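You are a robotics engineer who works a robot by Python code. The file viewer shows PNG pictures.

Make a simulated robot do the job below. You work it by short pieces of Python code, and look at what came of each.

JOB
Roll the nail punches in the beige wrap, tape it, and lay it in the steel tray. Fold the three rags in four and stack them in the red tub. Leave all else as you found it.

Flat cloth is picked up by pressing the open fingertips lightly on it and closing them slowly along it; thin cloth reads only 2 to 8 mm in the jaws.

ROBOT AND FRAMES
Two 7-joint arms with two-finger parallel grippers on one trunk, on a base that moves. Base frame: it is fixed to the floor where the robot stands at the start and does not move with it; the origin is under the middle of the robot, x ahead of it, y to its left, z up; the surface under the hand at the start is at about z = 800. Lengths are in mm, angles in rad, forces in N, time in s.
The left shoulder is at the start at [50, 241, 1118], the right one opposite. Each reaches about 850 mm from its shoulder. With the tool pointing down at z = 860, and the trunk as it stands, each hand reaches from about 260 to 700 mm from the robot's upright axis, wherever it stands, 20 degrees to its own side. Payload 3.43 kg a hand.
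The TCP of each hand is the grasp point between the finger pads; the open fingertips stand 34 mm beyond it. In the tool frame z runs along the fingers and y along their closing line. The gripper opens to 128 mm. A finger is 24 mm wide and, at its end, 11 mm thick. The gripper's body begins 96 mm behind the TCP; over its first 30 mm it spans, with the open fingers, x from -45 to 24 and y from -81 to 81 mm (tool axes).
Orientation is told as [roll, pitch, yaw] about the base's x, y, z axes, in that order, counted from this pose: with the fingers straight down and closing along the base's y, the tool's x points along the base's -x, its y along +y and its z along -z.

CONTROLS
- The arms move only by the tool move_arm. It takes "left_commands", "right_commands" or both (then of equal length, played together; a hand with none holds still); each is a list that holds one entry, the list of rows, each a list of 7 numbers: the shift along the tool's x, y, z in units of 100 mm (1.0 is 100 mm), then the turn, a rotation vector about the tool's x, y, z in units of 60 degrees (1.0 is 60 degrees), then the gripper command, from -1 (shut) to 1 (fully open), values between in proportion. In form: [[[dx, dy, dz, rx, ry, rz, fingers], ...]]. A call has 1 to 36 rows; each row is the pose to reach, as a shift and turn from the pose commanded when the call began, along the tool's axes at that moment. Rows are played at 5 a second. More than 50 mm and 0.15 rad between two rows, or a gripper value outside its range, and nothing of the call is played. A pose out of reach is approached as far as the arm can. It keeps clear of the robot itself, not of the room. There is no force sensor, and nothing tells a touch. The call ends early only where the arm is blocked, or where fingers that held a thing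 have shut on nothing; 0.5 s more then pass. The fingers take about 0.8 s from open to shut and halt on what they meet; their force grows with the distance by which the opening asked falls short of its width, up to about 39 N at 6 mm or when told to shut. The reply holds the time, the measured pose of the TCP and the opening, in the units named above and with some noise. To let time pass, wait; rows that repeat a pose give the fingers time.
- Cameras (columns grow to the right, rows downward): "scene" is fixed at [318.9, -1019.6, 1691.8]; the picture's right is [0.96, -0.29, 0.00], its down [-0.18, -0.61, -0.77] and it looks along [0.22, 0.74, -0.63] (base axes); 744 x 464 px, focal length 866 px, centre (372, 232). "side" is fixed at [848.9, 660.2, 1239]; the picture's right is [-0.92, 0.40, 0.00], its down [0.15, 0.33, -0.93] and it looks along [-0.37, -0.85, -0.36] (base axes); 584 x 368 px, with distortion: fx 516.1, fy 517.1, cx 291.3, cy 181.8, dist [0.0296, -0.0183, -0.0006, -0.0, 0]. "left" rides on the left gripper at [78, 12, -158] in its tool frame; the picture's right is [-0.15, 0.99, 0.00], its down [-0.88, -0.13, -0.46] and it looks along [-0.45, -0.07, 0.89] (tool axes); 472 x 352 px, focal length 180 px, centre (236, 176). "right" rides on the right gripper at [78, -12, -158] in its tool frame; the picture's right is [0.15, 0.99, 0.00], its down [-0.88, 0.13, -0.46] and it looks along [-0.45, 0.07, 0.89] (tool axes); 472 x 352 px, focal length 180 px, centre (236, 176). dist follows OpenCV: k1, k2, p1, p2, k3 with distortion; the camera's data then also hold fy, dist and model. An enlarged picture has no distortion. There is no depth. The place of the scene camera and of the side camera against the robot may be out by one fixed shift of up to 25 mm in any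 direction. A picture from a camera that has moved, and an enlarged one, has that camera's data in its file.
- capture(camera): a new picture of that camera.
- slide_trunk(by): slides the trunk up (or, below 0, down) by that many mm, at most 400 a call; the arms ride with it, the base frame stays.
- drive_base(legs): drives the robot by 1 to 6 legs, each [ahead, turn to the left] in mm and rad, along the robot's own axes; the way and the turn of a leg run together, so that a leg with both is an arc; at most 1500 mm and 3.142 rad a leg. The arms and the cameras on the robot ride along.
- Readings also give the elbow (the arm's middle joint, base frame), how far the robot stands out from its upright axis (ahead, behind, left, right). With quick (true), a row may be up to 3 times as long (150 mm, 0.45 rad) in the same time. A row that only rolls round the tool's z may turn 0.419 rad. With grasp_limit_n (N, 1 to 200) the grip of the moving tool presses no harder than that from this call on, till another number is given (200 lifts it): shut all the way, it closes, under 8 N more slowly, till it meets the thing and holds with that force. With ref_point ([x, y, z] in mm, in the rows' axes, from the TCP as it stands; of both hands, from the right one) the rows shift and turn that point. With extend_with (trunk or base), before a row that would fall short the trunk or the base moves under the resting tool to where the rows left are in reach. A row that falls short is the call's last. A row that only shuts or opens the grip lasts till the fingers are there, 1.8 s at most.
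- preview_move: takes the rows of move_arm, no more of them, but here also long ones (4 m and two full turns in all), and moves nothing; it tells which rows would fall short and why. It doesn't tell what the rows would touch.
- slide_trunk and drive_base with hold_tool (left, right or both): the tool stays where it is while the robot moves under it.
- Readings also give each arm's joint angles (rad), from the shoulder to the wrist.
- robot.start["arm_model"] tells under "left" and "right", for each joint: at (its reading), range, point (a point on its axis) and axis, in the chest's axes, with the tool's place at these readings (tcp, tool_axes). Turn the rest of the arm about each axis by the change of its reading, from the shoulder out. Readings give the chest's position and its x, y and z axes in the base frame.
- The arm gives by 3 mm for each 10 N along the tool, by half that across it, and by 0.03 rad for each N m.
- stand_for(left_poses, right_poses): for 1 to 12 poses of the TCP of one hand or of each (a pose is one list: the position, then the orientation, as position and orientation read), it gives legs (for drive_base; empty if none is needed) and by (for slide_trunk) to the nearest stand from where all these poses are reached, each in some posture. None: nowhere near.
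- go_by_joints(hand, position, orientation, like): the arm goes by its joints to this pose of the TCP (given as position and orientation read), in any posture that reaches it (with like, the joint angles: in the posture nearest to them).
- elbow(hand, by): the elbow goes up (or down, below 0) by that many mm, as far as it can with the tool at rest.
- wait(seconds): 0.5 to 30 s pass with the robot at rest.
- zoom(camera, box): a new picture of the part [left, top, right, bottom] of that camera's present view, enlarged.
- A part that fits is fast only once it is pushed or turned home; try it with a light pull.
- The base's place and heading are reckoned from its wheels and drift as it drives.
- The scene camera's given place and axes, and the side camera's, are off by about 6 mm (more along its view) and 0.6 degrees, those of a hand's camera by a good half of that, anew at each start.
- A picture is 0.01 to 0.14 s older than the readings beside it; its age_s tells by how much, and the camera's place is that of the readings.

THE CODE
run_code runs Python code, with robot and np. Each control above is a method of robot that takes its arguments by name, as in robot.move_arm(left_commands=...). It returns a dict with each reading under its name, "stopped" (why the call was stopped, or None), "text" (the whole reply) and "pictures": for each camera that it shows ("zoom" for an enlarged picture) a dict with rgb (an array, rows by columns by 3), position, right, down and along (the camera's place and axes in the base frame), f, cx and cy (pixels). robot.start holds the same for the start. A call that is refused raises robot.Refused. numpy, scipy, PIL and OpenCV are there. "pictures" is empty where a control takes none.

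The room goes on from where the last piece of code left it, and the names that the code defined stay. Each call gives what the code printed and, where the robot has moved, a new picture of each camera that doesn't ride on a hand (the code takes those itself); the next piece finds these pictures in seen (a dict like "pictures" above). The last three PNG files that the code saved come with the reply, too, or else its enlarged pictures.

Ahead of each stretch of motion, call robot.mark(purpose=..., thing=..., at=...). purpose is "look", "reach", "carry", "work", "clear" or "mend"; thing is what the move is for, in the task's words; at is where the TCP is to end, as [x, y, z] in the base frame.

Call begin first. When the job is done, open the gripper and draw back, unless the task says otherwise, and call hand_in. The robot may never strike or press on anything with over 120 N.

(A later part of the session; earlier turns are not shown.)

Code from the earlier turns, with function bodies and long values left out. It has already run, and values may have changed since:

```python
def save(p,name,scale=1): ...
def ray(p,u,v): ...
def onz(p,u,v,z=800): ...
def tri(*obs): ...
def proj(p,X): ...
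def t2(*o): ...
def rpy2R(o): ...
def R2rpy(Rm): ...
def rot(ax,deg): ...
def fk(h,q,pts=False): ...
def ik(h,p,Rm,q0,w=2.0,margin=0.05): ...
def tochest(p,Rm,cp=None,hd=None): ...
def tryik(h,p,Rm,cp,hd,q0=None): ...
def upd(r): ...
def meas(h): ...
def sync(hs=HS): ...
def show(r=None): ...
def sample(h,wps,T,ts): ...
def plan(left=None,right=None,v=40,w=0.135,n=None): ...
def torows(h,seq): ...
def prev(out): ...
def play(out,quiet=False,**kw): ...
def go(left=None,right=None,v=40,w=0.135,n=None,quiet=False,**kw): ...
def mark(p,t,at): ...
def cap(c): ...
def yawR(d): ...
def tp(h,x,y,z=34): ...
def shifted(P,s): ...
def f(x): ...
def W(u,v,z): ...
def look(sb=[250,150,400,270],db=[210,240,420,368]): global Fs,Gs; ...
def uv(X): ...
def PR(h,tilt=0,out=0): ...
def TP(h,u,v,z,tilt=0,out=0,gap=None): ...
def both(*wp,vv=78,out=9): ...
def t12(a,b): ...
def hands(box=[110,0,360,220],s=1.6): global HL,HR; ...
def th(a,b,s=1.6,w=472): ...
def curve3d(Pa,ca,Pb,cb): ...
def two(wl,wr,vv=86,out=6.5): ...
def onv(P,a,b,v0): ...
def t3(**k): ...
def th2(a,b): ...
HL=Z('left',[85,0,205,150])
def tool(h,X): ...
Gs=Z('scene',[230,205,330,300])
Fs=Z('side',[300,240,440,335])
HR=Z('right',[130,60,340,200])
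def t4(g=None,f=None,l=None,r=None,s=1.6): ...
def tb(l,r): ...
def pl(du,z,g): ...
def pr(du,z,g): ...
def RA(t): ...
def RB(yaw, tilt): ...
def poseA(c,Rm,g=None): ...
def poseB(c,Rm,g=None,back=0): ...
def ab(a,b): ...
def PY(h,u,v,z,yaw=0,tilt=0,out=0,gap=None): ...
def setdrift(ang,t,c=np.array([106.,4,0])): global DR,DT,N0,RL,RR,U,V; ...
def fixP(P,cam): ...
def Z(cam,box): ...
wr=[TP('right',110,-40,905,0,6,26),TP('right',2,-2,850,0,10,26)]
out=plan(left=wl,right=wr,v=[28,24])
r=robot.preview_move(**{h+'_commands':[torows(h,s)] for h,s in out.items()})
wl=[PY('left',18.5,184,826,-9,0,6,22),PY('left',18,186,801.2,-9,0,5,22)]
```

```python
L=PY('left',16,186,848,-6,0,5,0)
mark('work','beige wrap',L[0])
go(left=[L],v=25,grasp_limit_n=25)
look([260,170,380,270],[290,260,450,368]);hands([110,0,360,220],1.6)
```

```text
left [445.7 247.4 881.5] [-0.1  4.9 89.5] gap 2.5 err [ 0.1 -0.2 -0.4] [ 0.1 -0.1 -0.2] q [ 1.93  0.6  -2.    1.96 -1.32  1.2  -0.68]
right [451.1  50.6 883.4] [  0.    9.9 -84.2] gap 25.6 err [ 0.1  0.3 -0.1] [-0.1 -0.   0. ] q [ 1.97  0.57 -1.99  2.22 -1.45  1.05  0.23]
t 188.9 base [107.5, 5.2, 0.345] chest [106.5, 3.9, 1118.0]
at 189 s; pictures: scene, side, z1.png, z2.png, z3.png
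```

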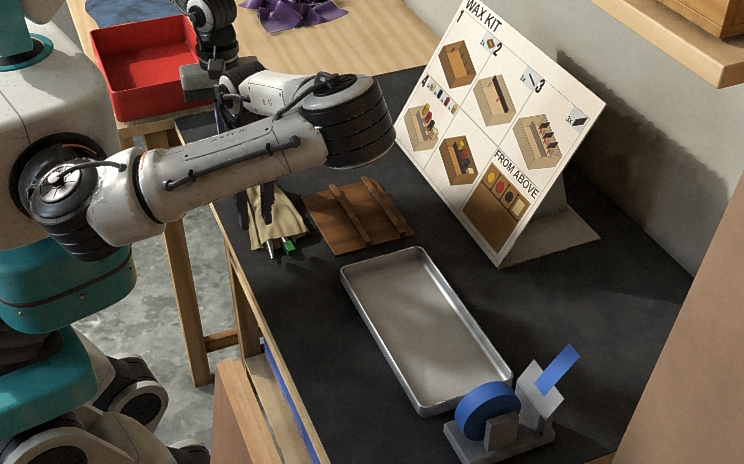

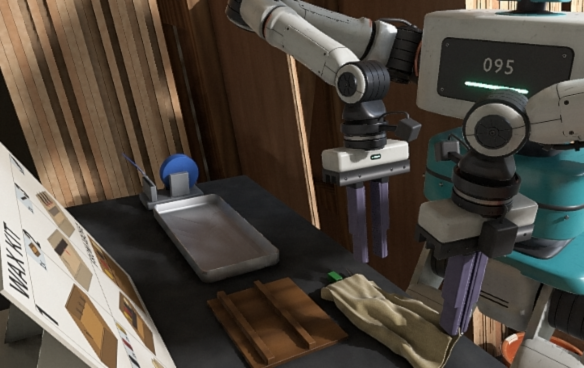

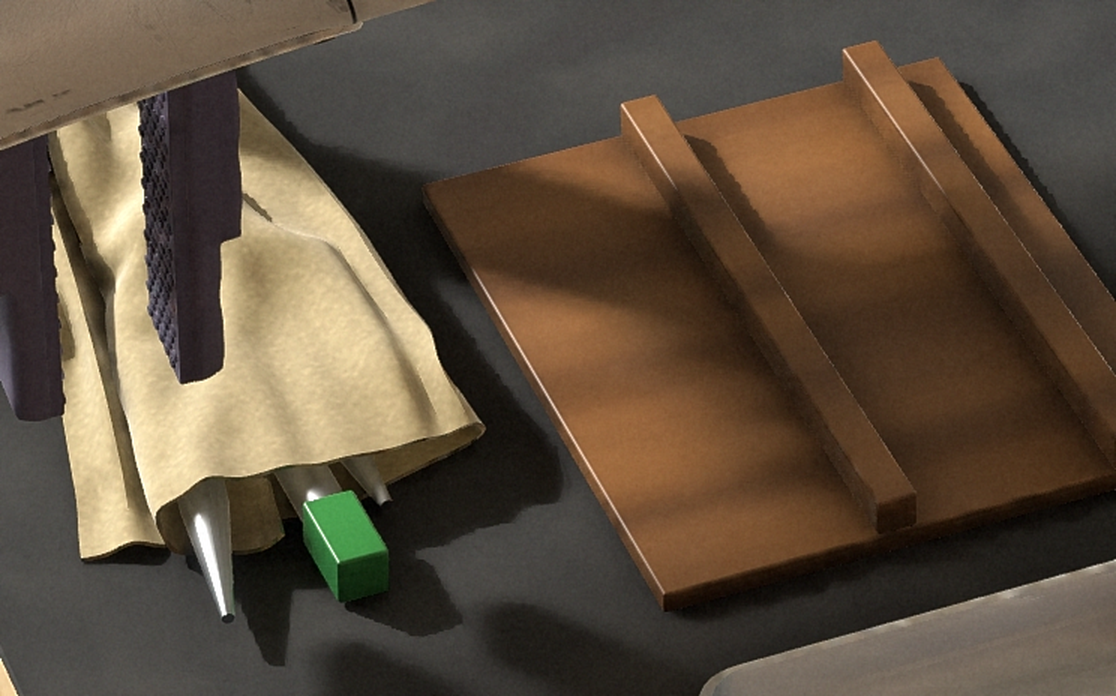

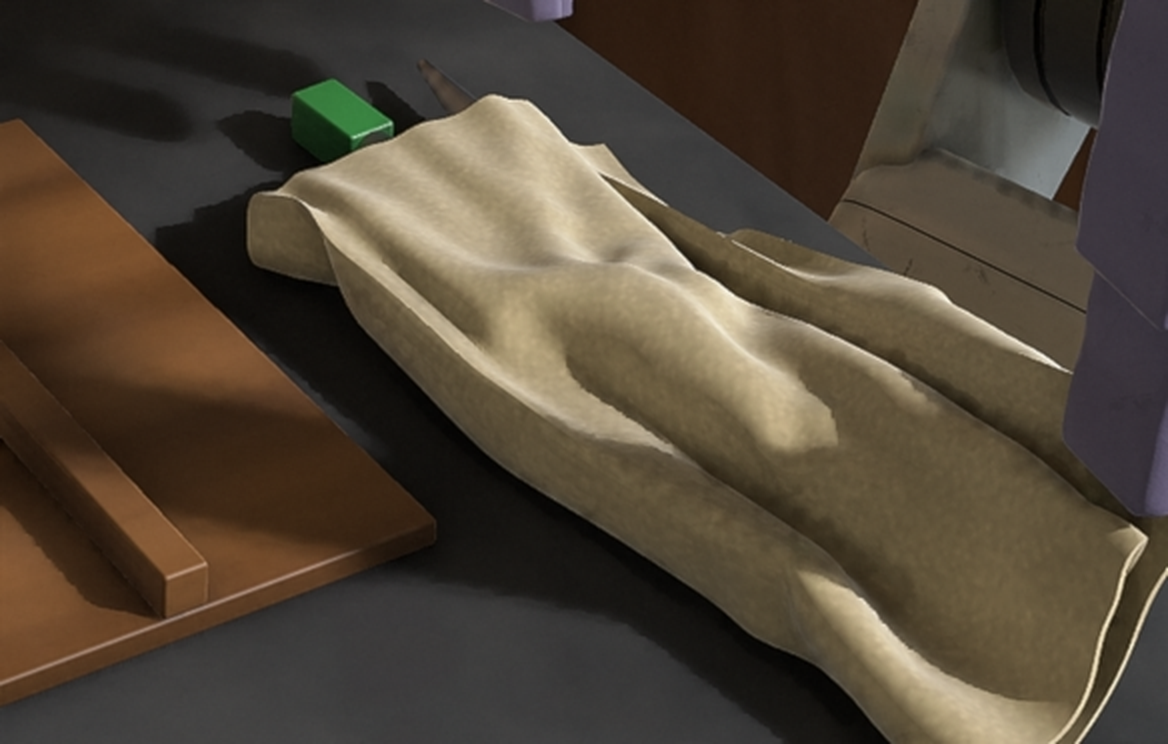

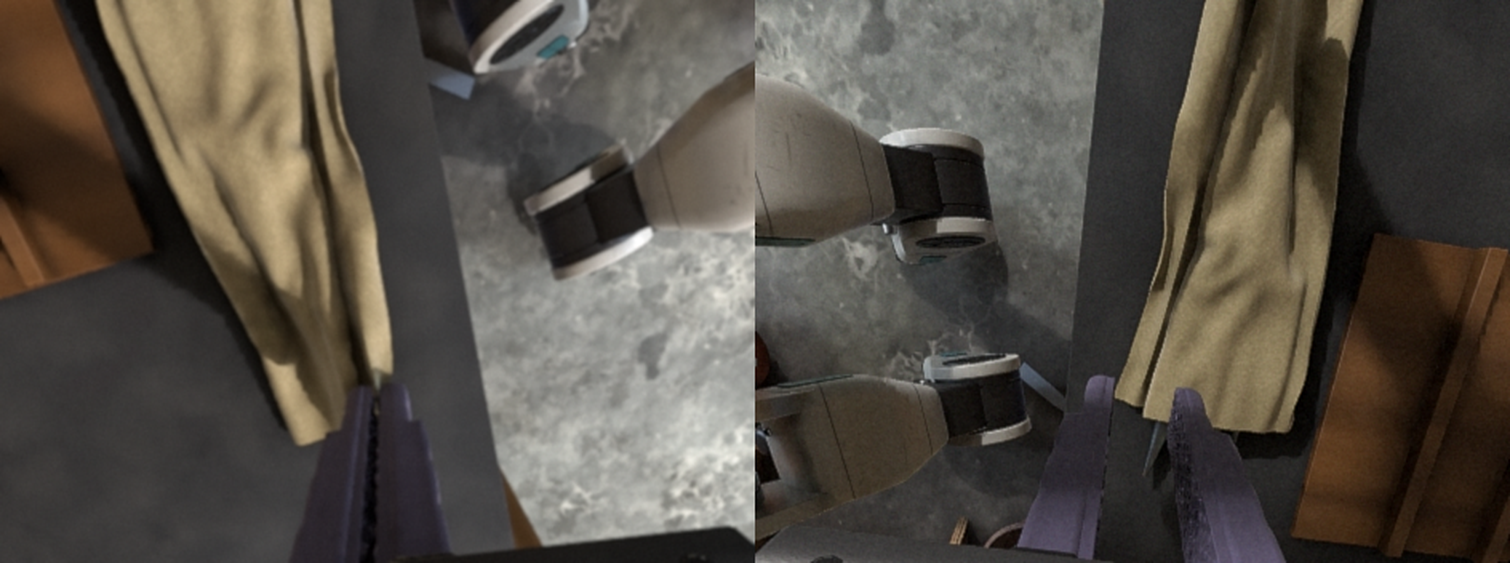

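```python
for p in [(80,558),(120,548),(165,546),(158,520),(280,545),(228,620),(65,420),(342,600),(388,590),(385,503),(483,430)]:
    print(p,uv(onz(Gs,p[0]/1.5,p[1]/1.5,801)),uv(onz(Gs,p[0]/1.5,p[1]/1.5,808)))
for p in [(1116,400),(1143,406),(1145,417),(1157,285),(1165,240),(1163,205),(1170,170),(1147,478),(1288,432)]:
    print(p,uv(onz(HR,p[0]/1.6-472,p[1]/1.6,801)),uv(onz(HR,p[0]/1.6-472,p[1]/1.6,808)))
a=Z('right',[205,90,265,150]);save(a,'z3.png',2)
b=Z('scene',[245,215,295,262]);save(b,'z1.png',1.5)
```

```text
(80, 558) [-11.3  -9.6 801. ] [-13.  -17.7 808. ]
(120, 548) [ -1.7  -9.6 801. ] [ -3.5 -17.7 808. ]
(165, 546) [  8.1 -12.8 801. ] [  6.3 -20.9 808. ]
(158, 520) [  9.3  -3.2 801. ] [  7.5 -11.4 808. ]
(280, 545) [ 33.  -22.4 801. ] [ 31.  -30.5 808. ]
(228, 620) [ 14.1 -43.3 801. ] [ 12.2 -51.2 808. ]
(65, 420) [-8.00e-01  4.07e+01  8.01e+02] [ -2.6  32.1 808. ]
(342, 600) [ 40.4 -46.4 801. ] [ 38.3 -54.3 808. ]
(388, 590) [ 51.3 -47.  801. ] [ 49.1 -54.9 808. ]
(385, 503) [ 60.3 -17.1 801. ] [ 58.1 -25.2 808. ]
(483, 430) [ 90.2  -0.  801. ] [ 87.8  -8.3 808. ]
(1116, 400) [ -6.6  -8.1 801. ] [ -6.7  -6.7 808. ]
(1143, 406) [  8.7  -9.3 801. ] [  8.2  -7.9 808. ]
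(1145, 417) [ 10.8 -15.4 801. ] [ 10.2 -13.8 808. ]
(1157, 285) [  6.2  54.5 801. ] [  5.7  54.1 808. ]
(1165, 240) [  6.7  76.1 801. ] [  6.3  75.1 808. ]
(1163, 205) [  3.1  91.5 801. ] [  2.8  90.1 808. ]
(1170, 170) [  4. 107. 801.] [  3.6 105.2 808. ]
(1147, 478) [ 17.5 -51.3 801. ] [ 16.8 -48.8 808. ]
(1288, 432) [ 93.1 -12.5 801. ] [ 90.2 -11.  808. ]
at 189 s; pictures: z3.png, z1.png
```

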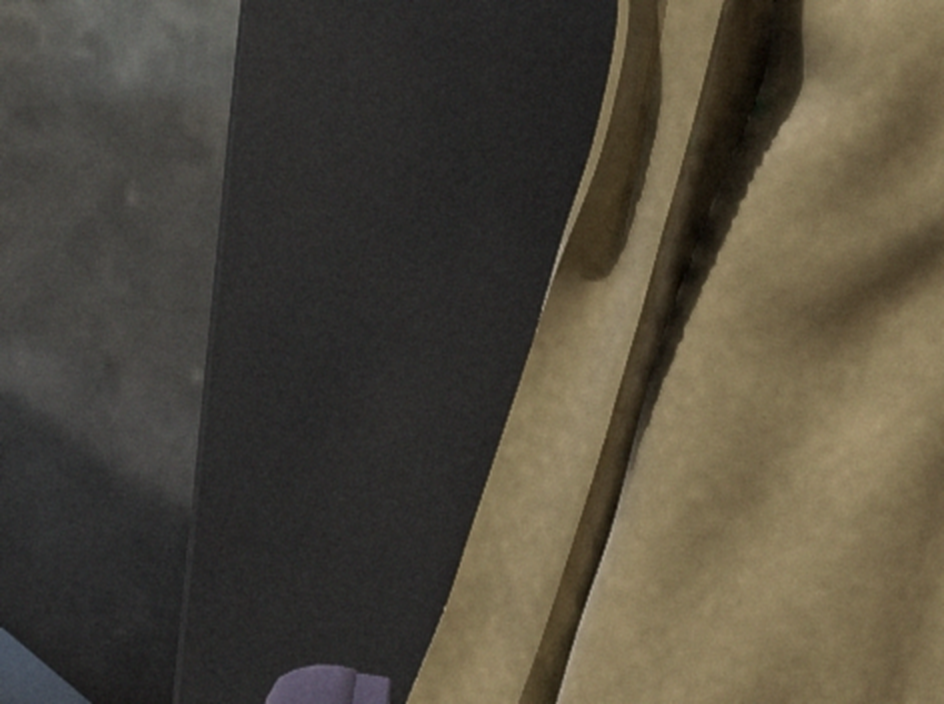

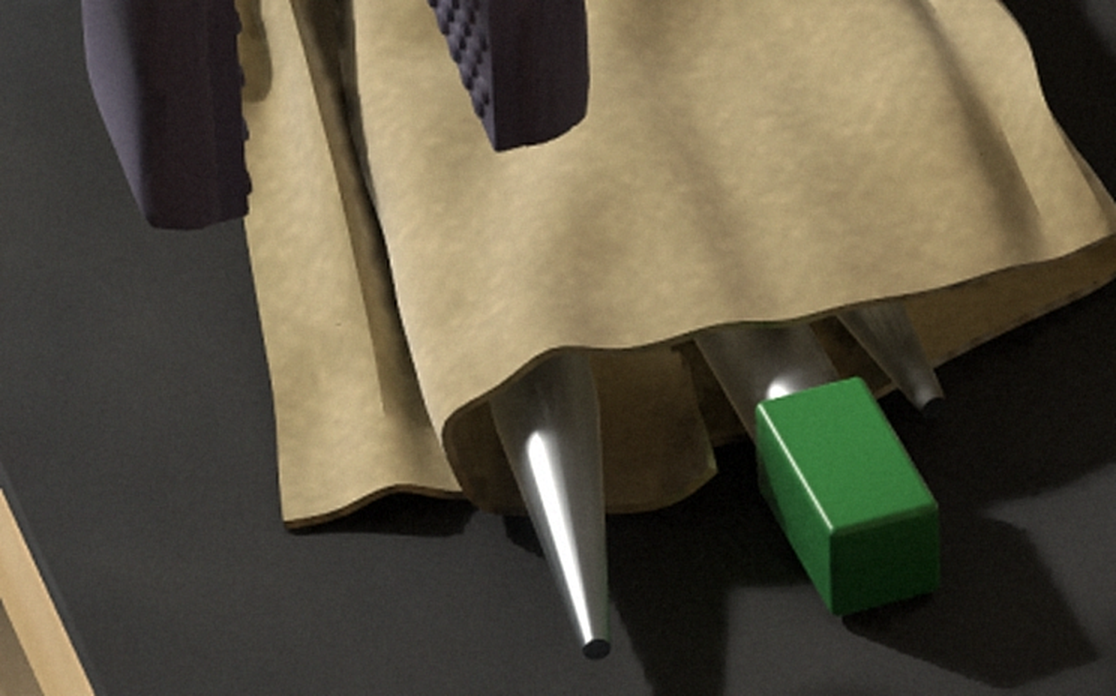

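```python
R1=PY('right',-4,10,822,-10,-3,8,15)
R2=PY('right',-3,10,808,-10,-3,8,15)
R3=PY('right',3,9,805,-10,-3,8,15)
R4=PY('right',3.5,9,801.2,-10,-3,8,15)
mark('reach','beige wrap',R4[0])
go(right=[R1,R2,R3,R4],v=[25,14,7,5],grasp_limit_n=25)
Gs=Z('scene',[240,205,300,262]);save(Gs,'z1.png',1.5)
HR=Z('right',[195,95,285,175]);save(HR,'z3.png',2)
```

```text
left [445.2 247.3 881.7] [-0.2  4.9 89.5] gap 2.5 err [-0.4 -0.3 -0.2] [ 0.1 -0.2 -0.2] q [ 1.93  0.6  -2.    1.96 -1.32  1.2  -0.68]
right [447.6  63.1 837. ] [  2.9   7.9 -93.9] gap 15.1 err [-1.1  0.4  2.2] [-0.1  0.1 -0. ] q [ 1.9   0.43 -2.07  2.19 -1.66  1.02  0.59]
t 190.2 base [107.5, 5.2, 0.345] chest [105.8, 3.8, 1118.2]
at 190 s; pictures: scene, side, z1.png, z3.png
```

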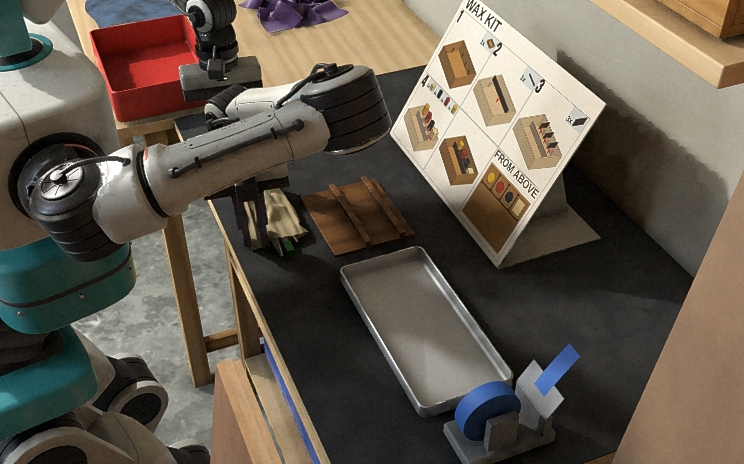

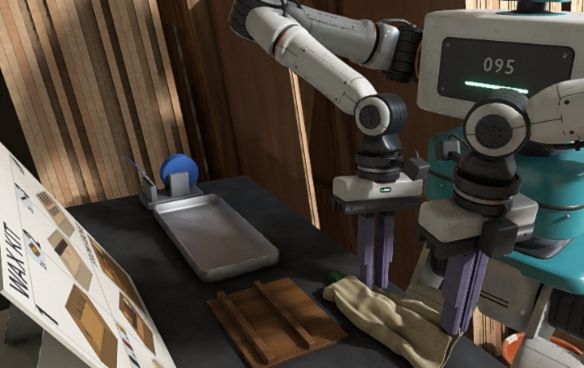

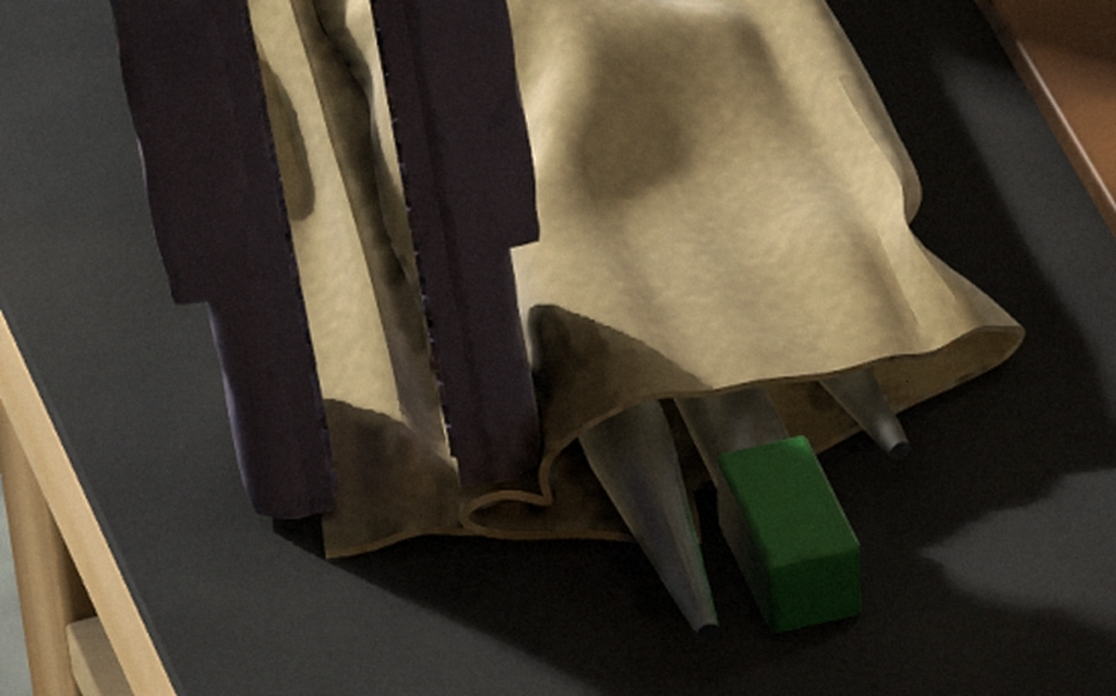

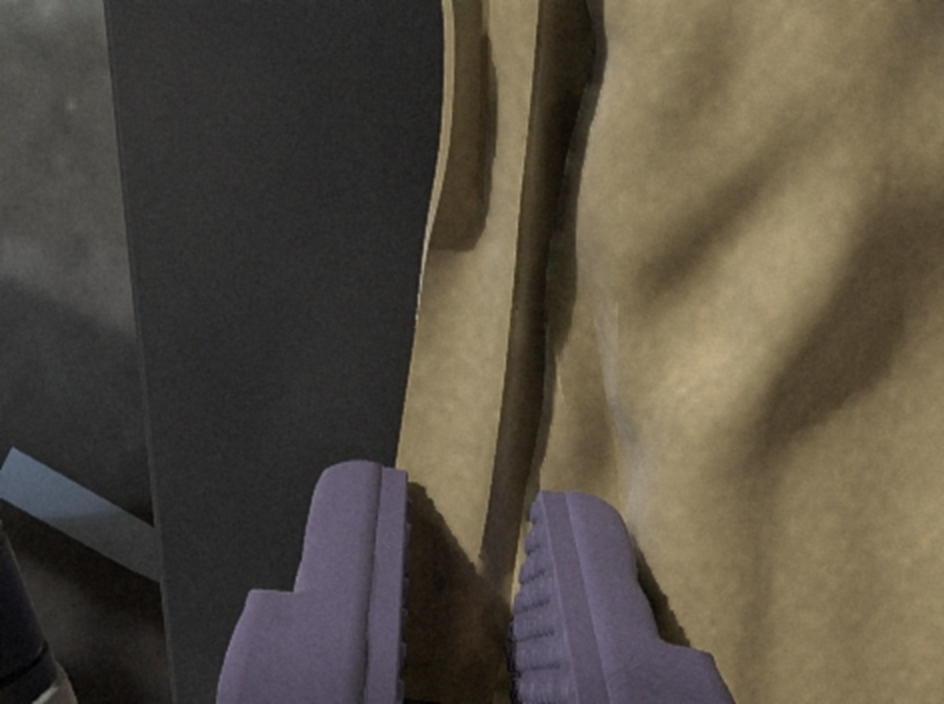

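```python
R5=PY('right',5,8.7,800.6,-10,-3,8,12)
R6=PY('right',10.5,7.8,800.6,-10,-3,8,0)
mark('work','beige wrap',R6[0])
go(right=[R5,R6,R6],n=[1,3,2],grasp_limit_n=25)
Gs=Z('scene',[240,205,300,262]);save(Gs,'z1.png',1.5)
HR=Z('right',[195,95,285,175]);save(HR,'z3.png',2)
```

```text
left [445.3 247.3 881.5] [-0.1  4.9 89.5] gap 2.5 err [-0.3 -0.3 -0.4] [ 0.1 -0.1 -0.2] q [ 1.93  0.6  -2.    1.96 -1.32  1.2  -0.68]
right [454.3  62.7 837.2] [  3.3   8.  -94. ] gap 1.8 err [-1.5  0.5  3. ] [ 0.  -0.3 -0.2] q [ 1.9   0.44 -2.07  2.18 -1.66  1.02  0.57]
t 191.7 base [107.5, 5.1, 0.345] chest [105.9, 3.8, 1118.1]
at 192 s; pictures: scene, side, z1.png, z3.png
```

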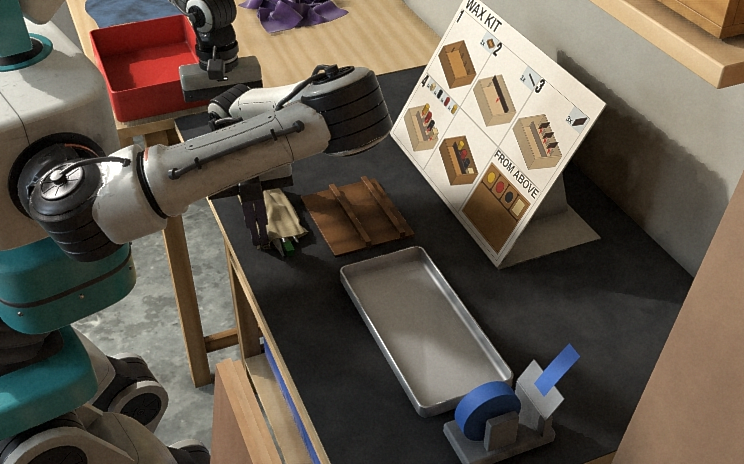

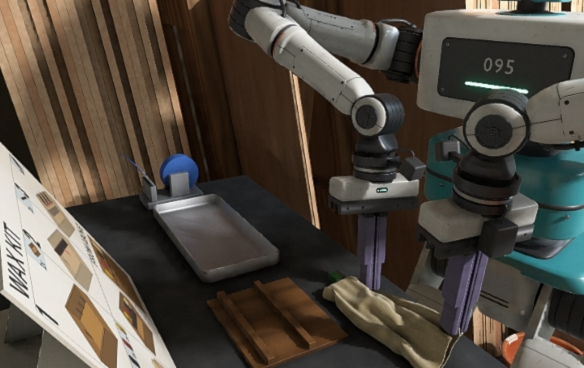

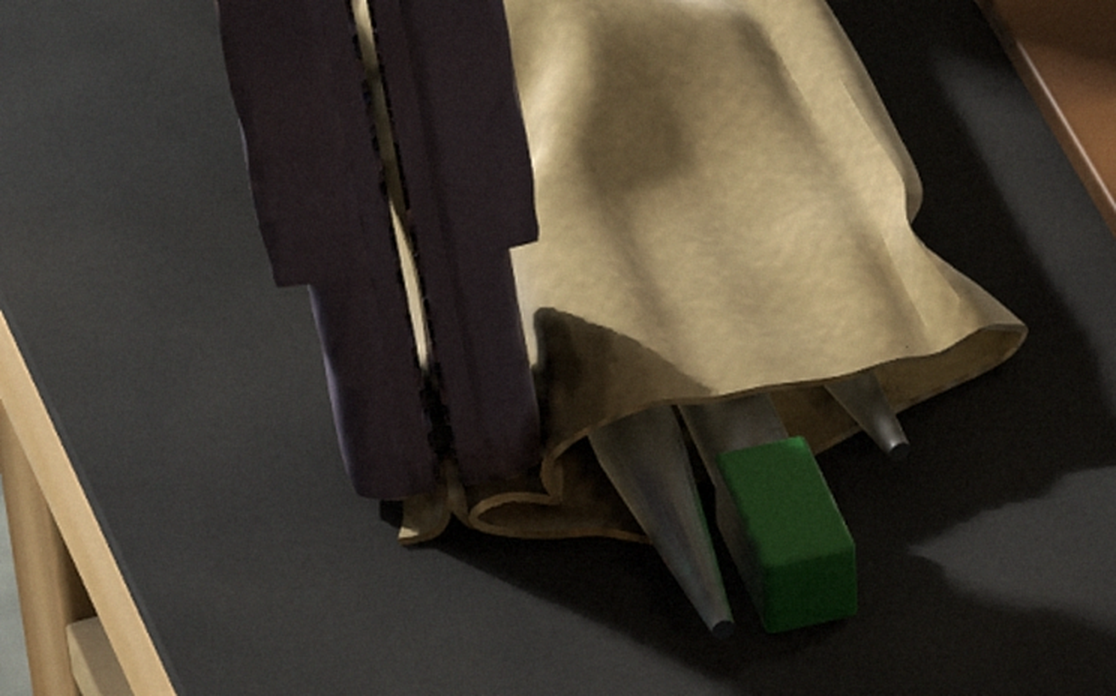

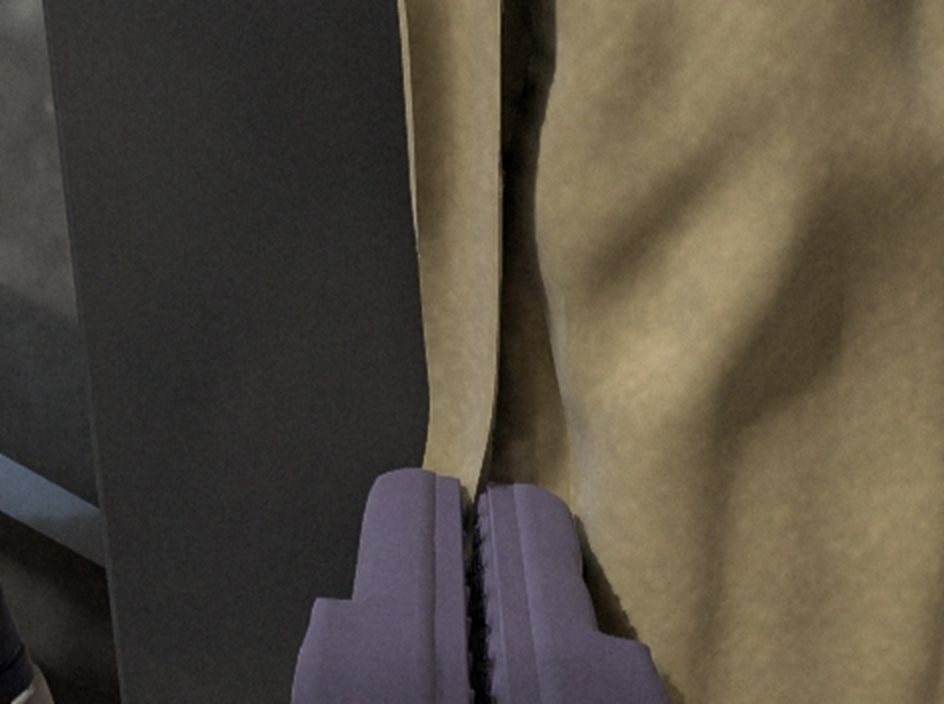

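```python
Ls=[PY('left',18,185,862,-4,0,6,0),PY('left',30,176,900,0,0,7,0),PY('left',42,166,945,0,0,8,0)]
Rs=[PY('right',12,6,822,-6,0,8,0),PY('right',28,-2,862,0,0,8,0),PY('right',42,-12,905,0,0,8,0)]
mark('work','beige wrap',Ls[-1][0])
go(left=Ls,right=Rs,v=[12,15,15],grasp_limit_n=200)
look([220,130,380,280],[260,200,480,368]);hands([60,0,410,260],1.6)
```

```text
left [472.8 232.1 978.5] [-0.1  8.2 95.7] gap 2.2 err [-0.1  0.  -0.2] [-0.2 -0.1 -0. ] q [ 2.04  0.57 -1.85  1.81 -1.11  1.35 -0.66]
right [491.5  46.3 938.4] [  0.    7.7 -84.4] gap 1.8 err [-0.2  0.8 -0.3] [-0.3 -0.  -0.1] q [ 2.05  0.61 -1.91  2.07 -1.26  1.21  0.04]
t 194.0 base [107.5, 5.2, 0.345] chest [106.5, 4.1, 1118.2]
at 194 s; pictures: scene, side, z1.png, z2.png, z3.png
```

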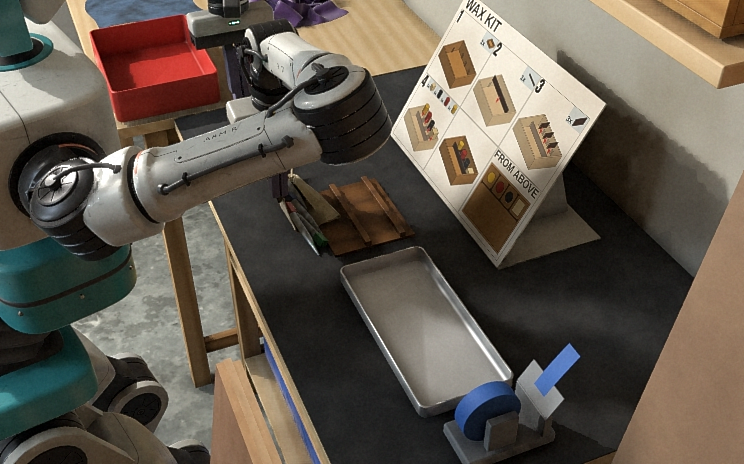

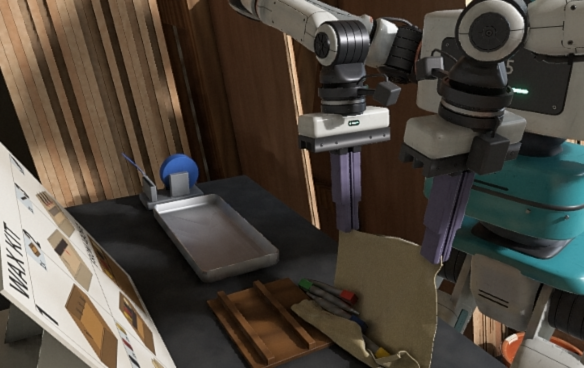

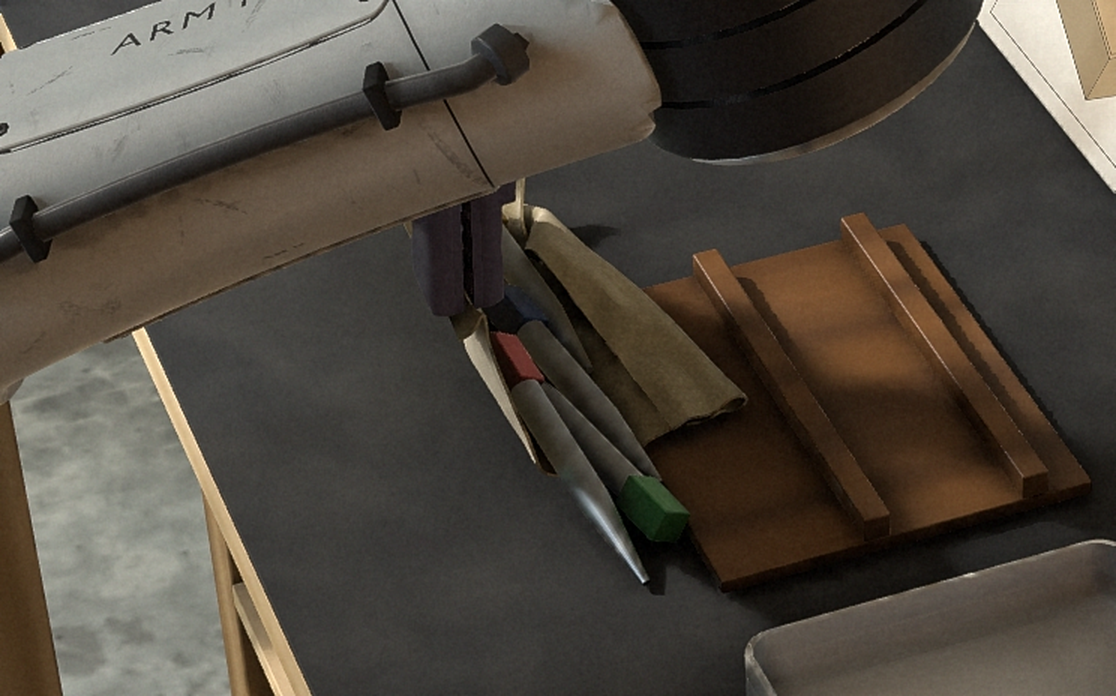

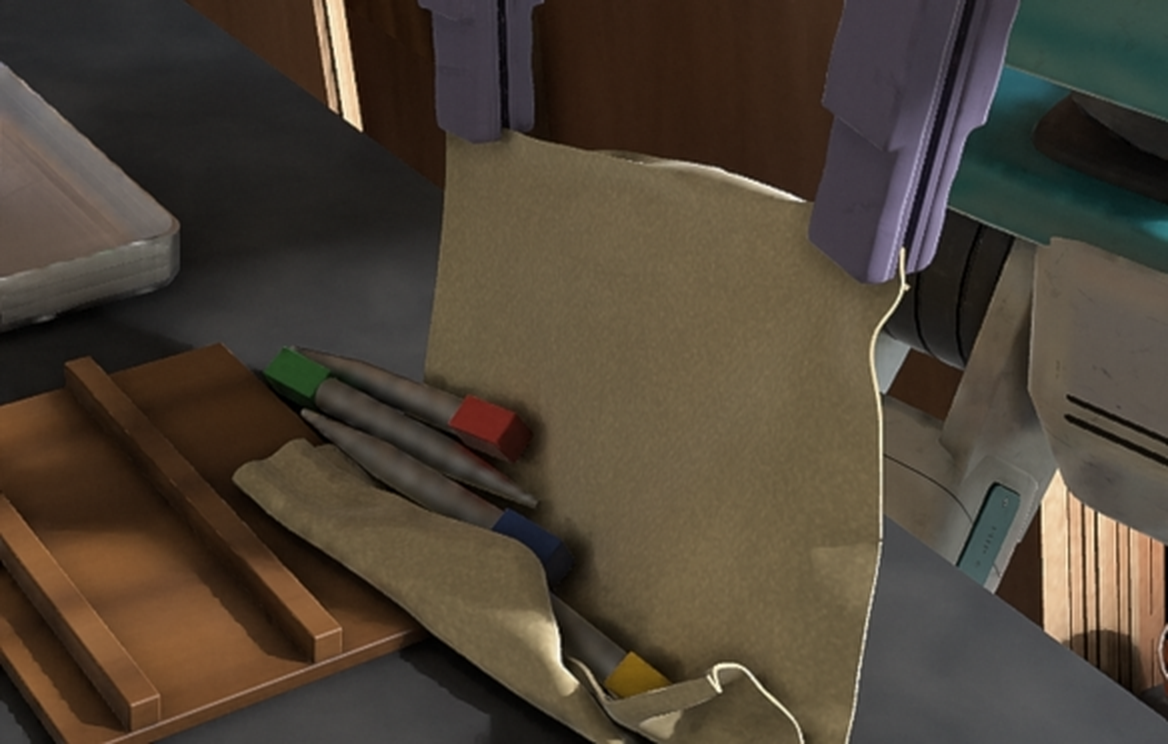

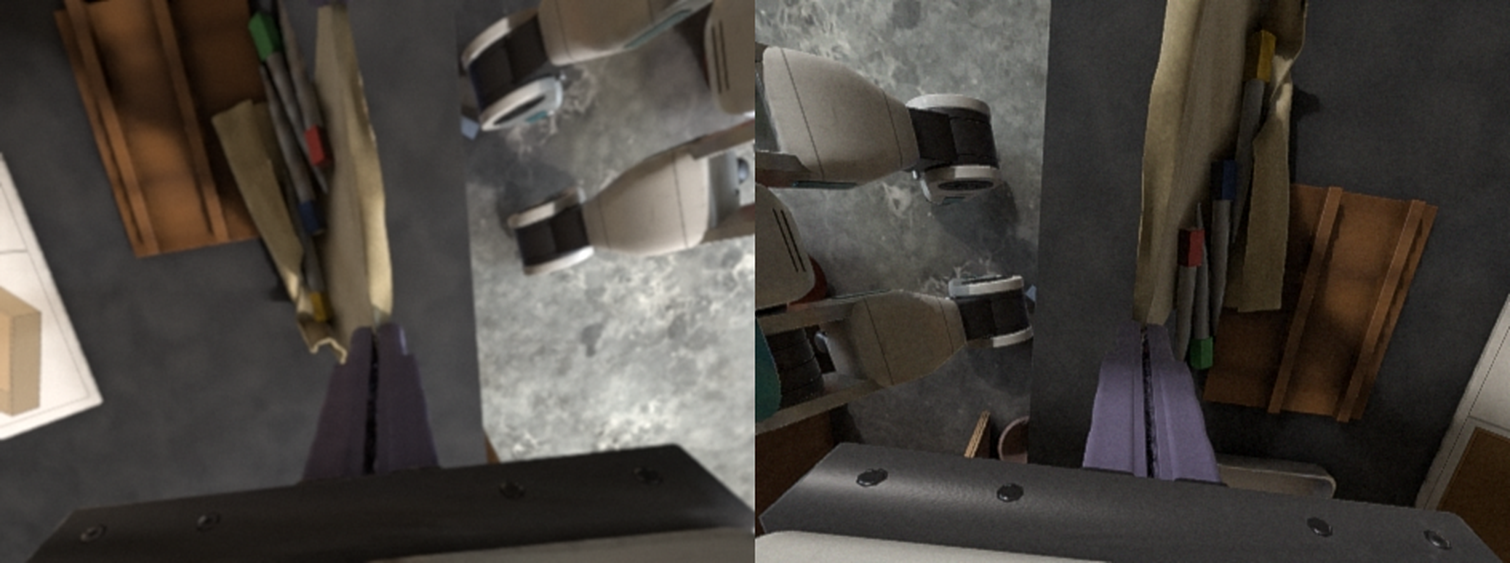

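```python
Ls=[PY('left',10,150,935,0,0,8,0),PY('left',-15,105,935,0,0,8,0),PY('left',-15,72,955,0,0,8,0),PY('left',5,70,990,0,0,8,0)]
Rs=[PY('right',10,-28,895,0,0,8,0),PY('right',-15,-73,895,0,0,8,0),PY('right',-15,-104,908,0,0,8,0),PY('right',5,-106,942,0,0,8,0)]
o=plan(left=Ls,right=Rs,v=[18,18,18,16]);prev(o)
mark('work','beige wrap',Ls[-1][0])
play(o)
look([220,130,380,290],[260,200,480,368]);hands([60,0,410,260],1.6)
```

```text
12 rows: every row is in reach
left [ 445.9  132.5 1023.7] [ 0.   8.1 95.7] gap 2.2 err [ 0.2 -0.3  0. ] [-0.1 -0.  -0. ] q [ 2.14  0.36 -1.75  1.83 -0.99  1.35 -0.42]
right [464.8 -50.9 975.4] [  0.    7.7 -84.3] gap 1.8 err [ 0.6  0.8 -0.3] [-0.3 -0.  -0. ] q [ 2.23  0.96 -1.92  2.33 -1.16  1.34 -0.05]
t 197.2 base [107.5, 5.2, 0.345] chest [106.6, 4.0, 1118.2]
at 198 s; pictures: scene, side, z1.png, z2.png, z3.png
```

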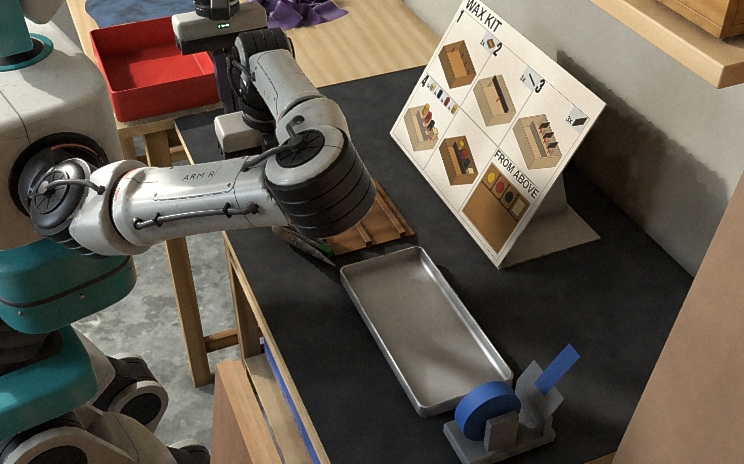

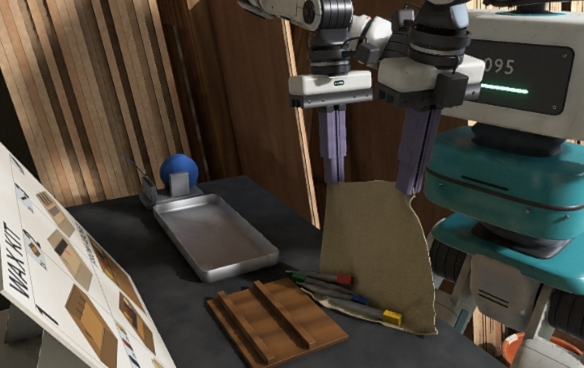

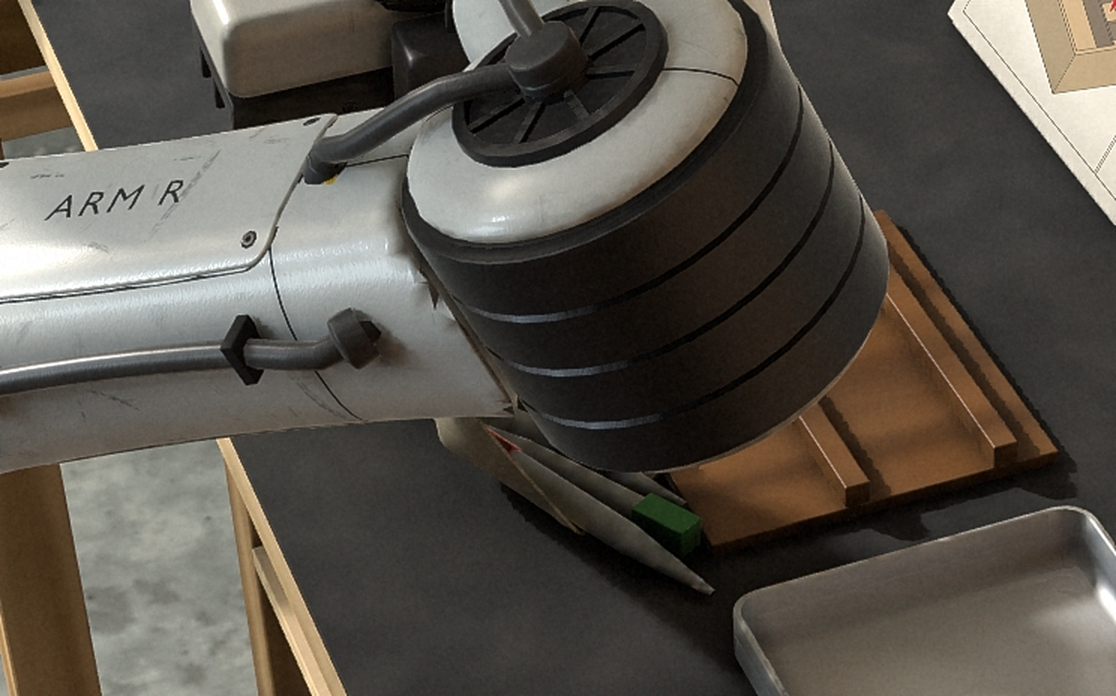

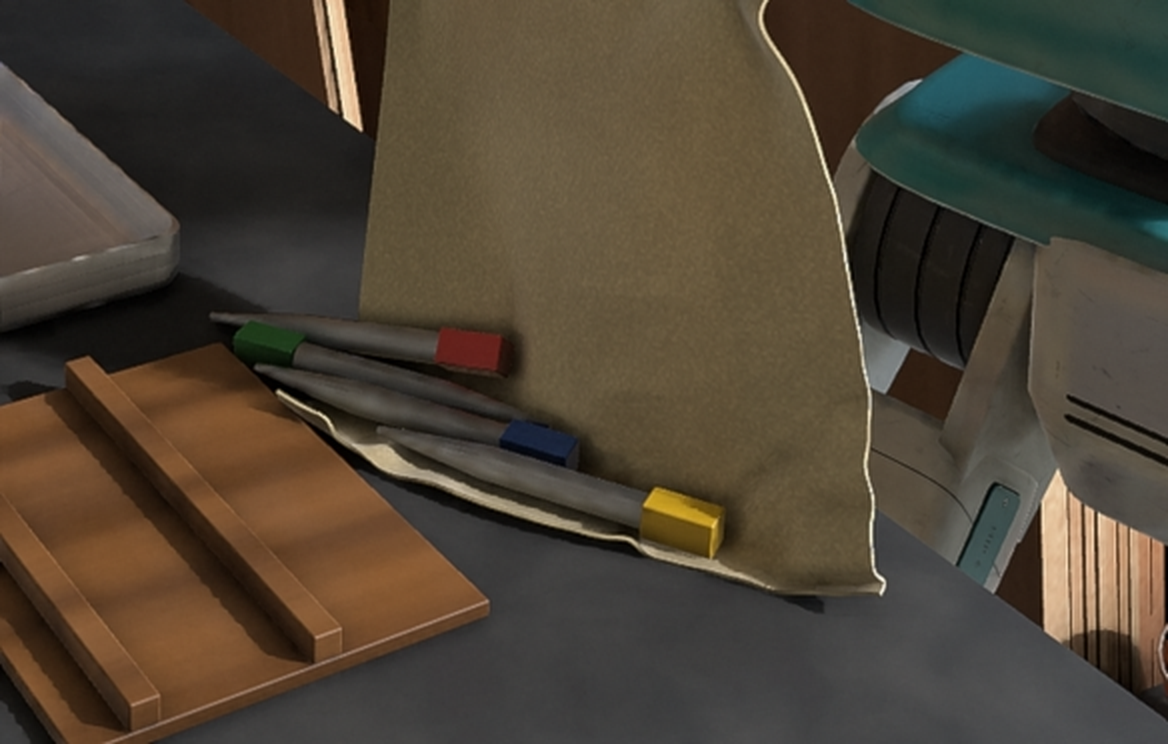

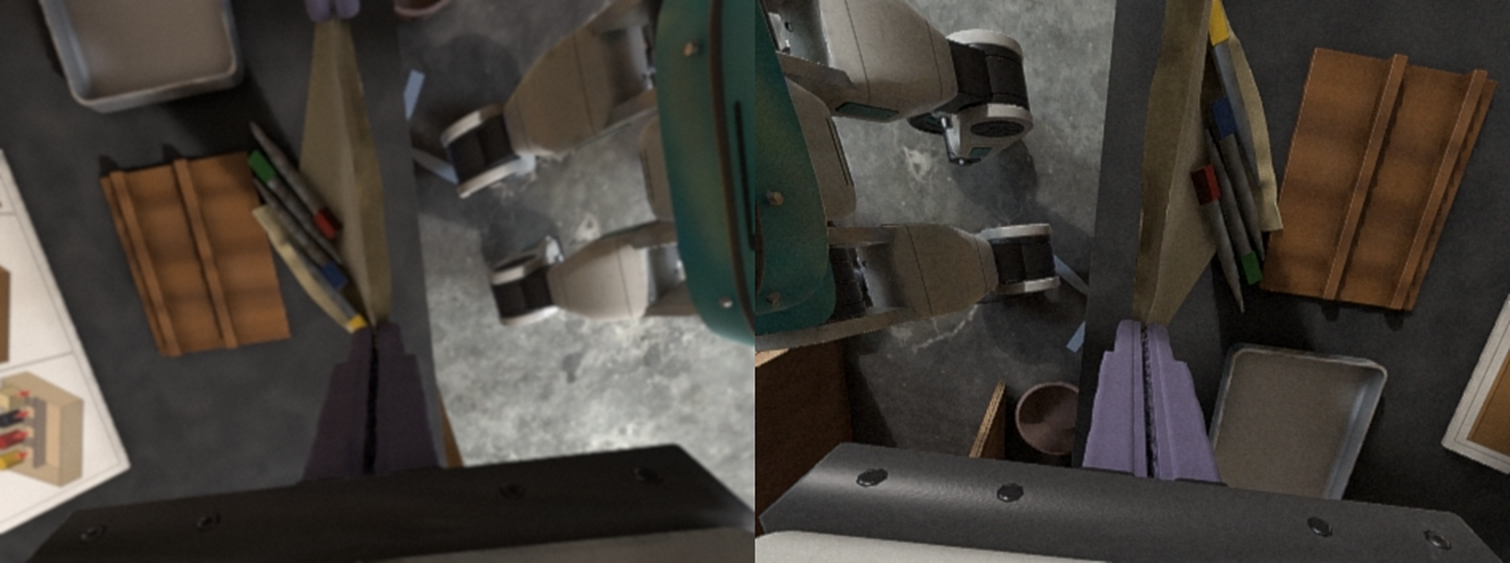

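```python
Ls=[PY('left',-5,70,1022,0,0,8,0),PY('left',-14,72,1048,0,0,7,0),PY('left',-14,84,1066,0,0,6,0),PY('left',30,200,1068,0,-3,6,0),PY('left',130,296,1062,0,-10,6,0),PY('left',226,307,1046,0,-15,6,0)]
Rs=[PY('right',-5,-108,982,0,0,8,0),PY('right',-14,-110,1025,0,0,7,0),PY('right',-14,-100,1062,0,0,7,0),PY('right',30,15,1066,0,-3,7,0),PY('right',130,111,1062,0,-10,7,0),PY('right',226,122,1046,0,-15,7,0)]
o=plan(left=Ls,right=Rs,v=[14,14,16,32,35,25]);prev(o)
mark('carry','beige wrap',Ls[-1][0])
play(o)
look([220,100,400,290],[150,150,480,368]);hands([60,0,410,260],1.6)
```

```text
22 rows: every row is in reach
left [ 634.   388.7 1078.1] [-15.    5.8  94.4] gap 2.2 err [ 0.6  0.  -0.6] [0.  0.1 0.2] q [ 2.    0.44 -1.75  0.98 -1.23  1.51 -1.28]
right [ 652.8  196.9 1078.4] [ 15.3   6.8 -82.4] gap 1.8 err [ 0.2 -0.1 -0.2] [ 0.1 -0.2  0. ] q [ 2.12  0.07 -1.87  1.05 -1.17  1.42 -0.42]
t 202.6 base [107.5, 5.2, 0.345] chest [106.7, 3.9, 1118.0]
at 203 s; pictures: scene, side, z1.png, z2.png, z3.png
```

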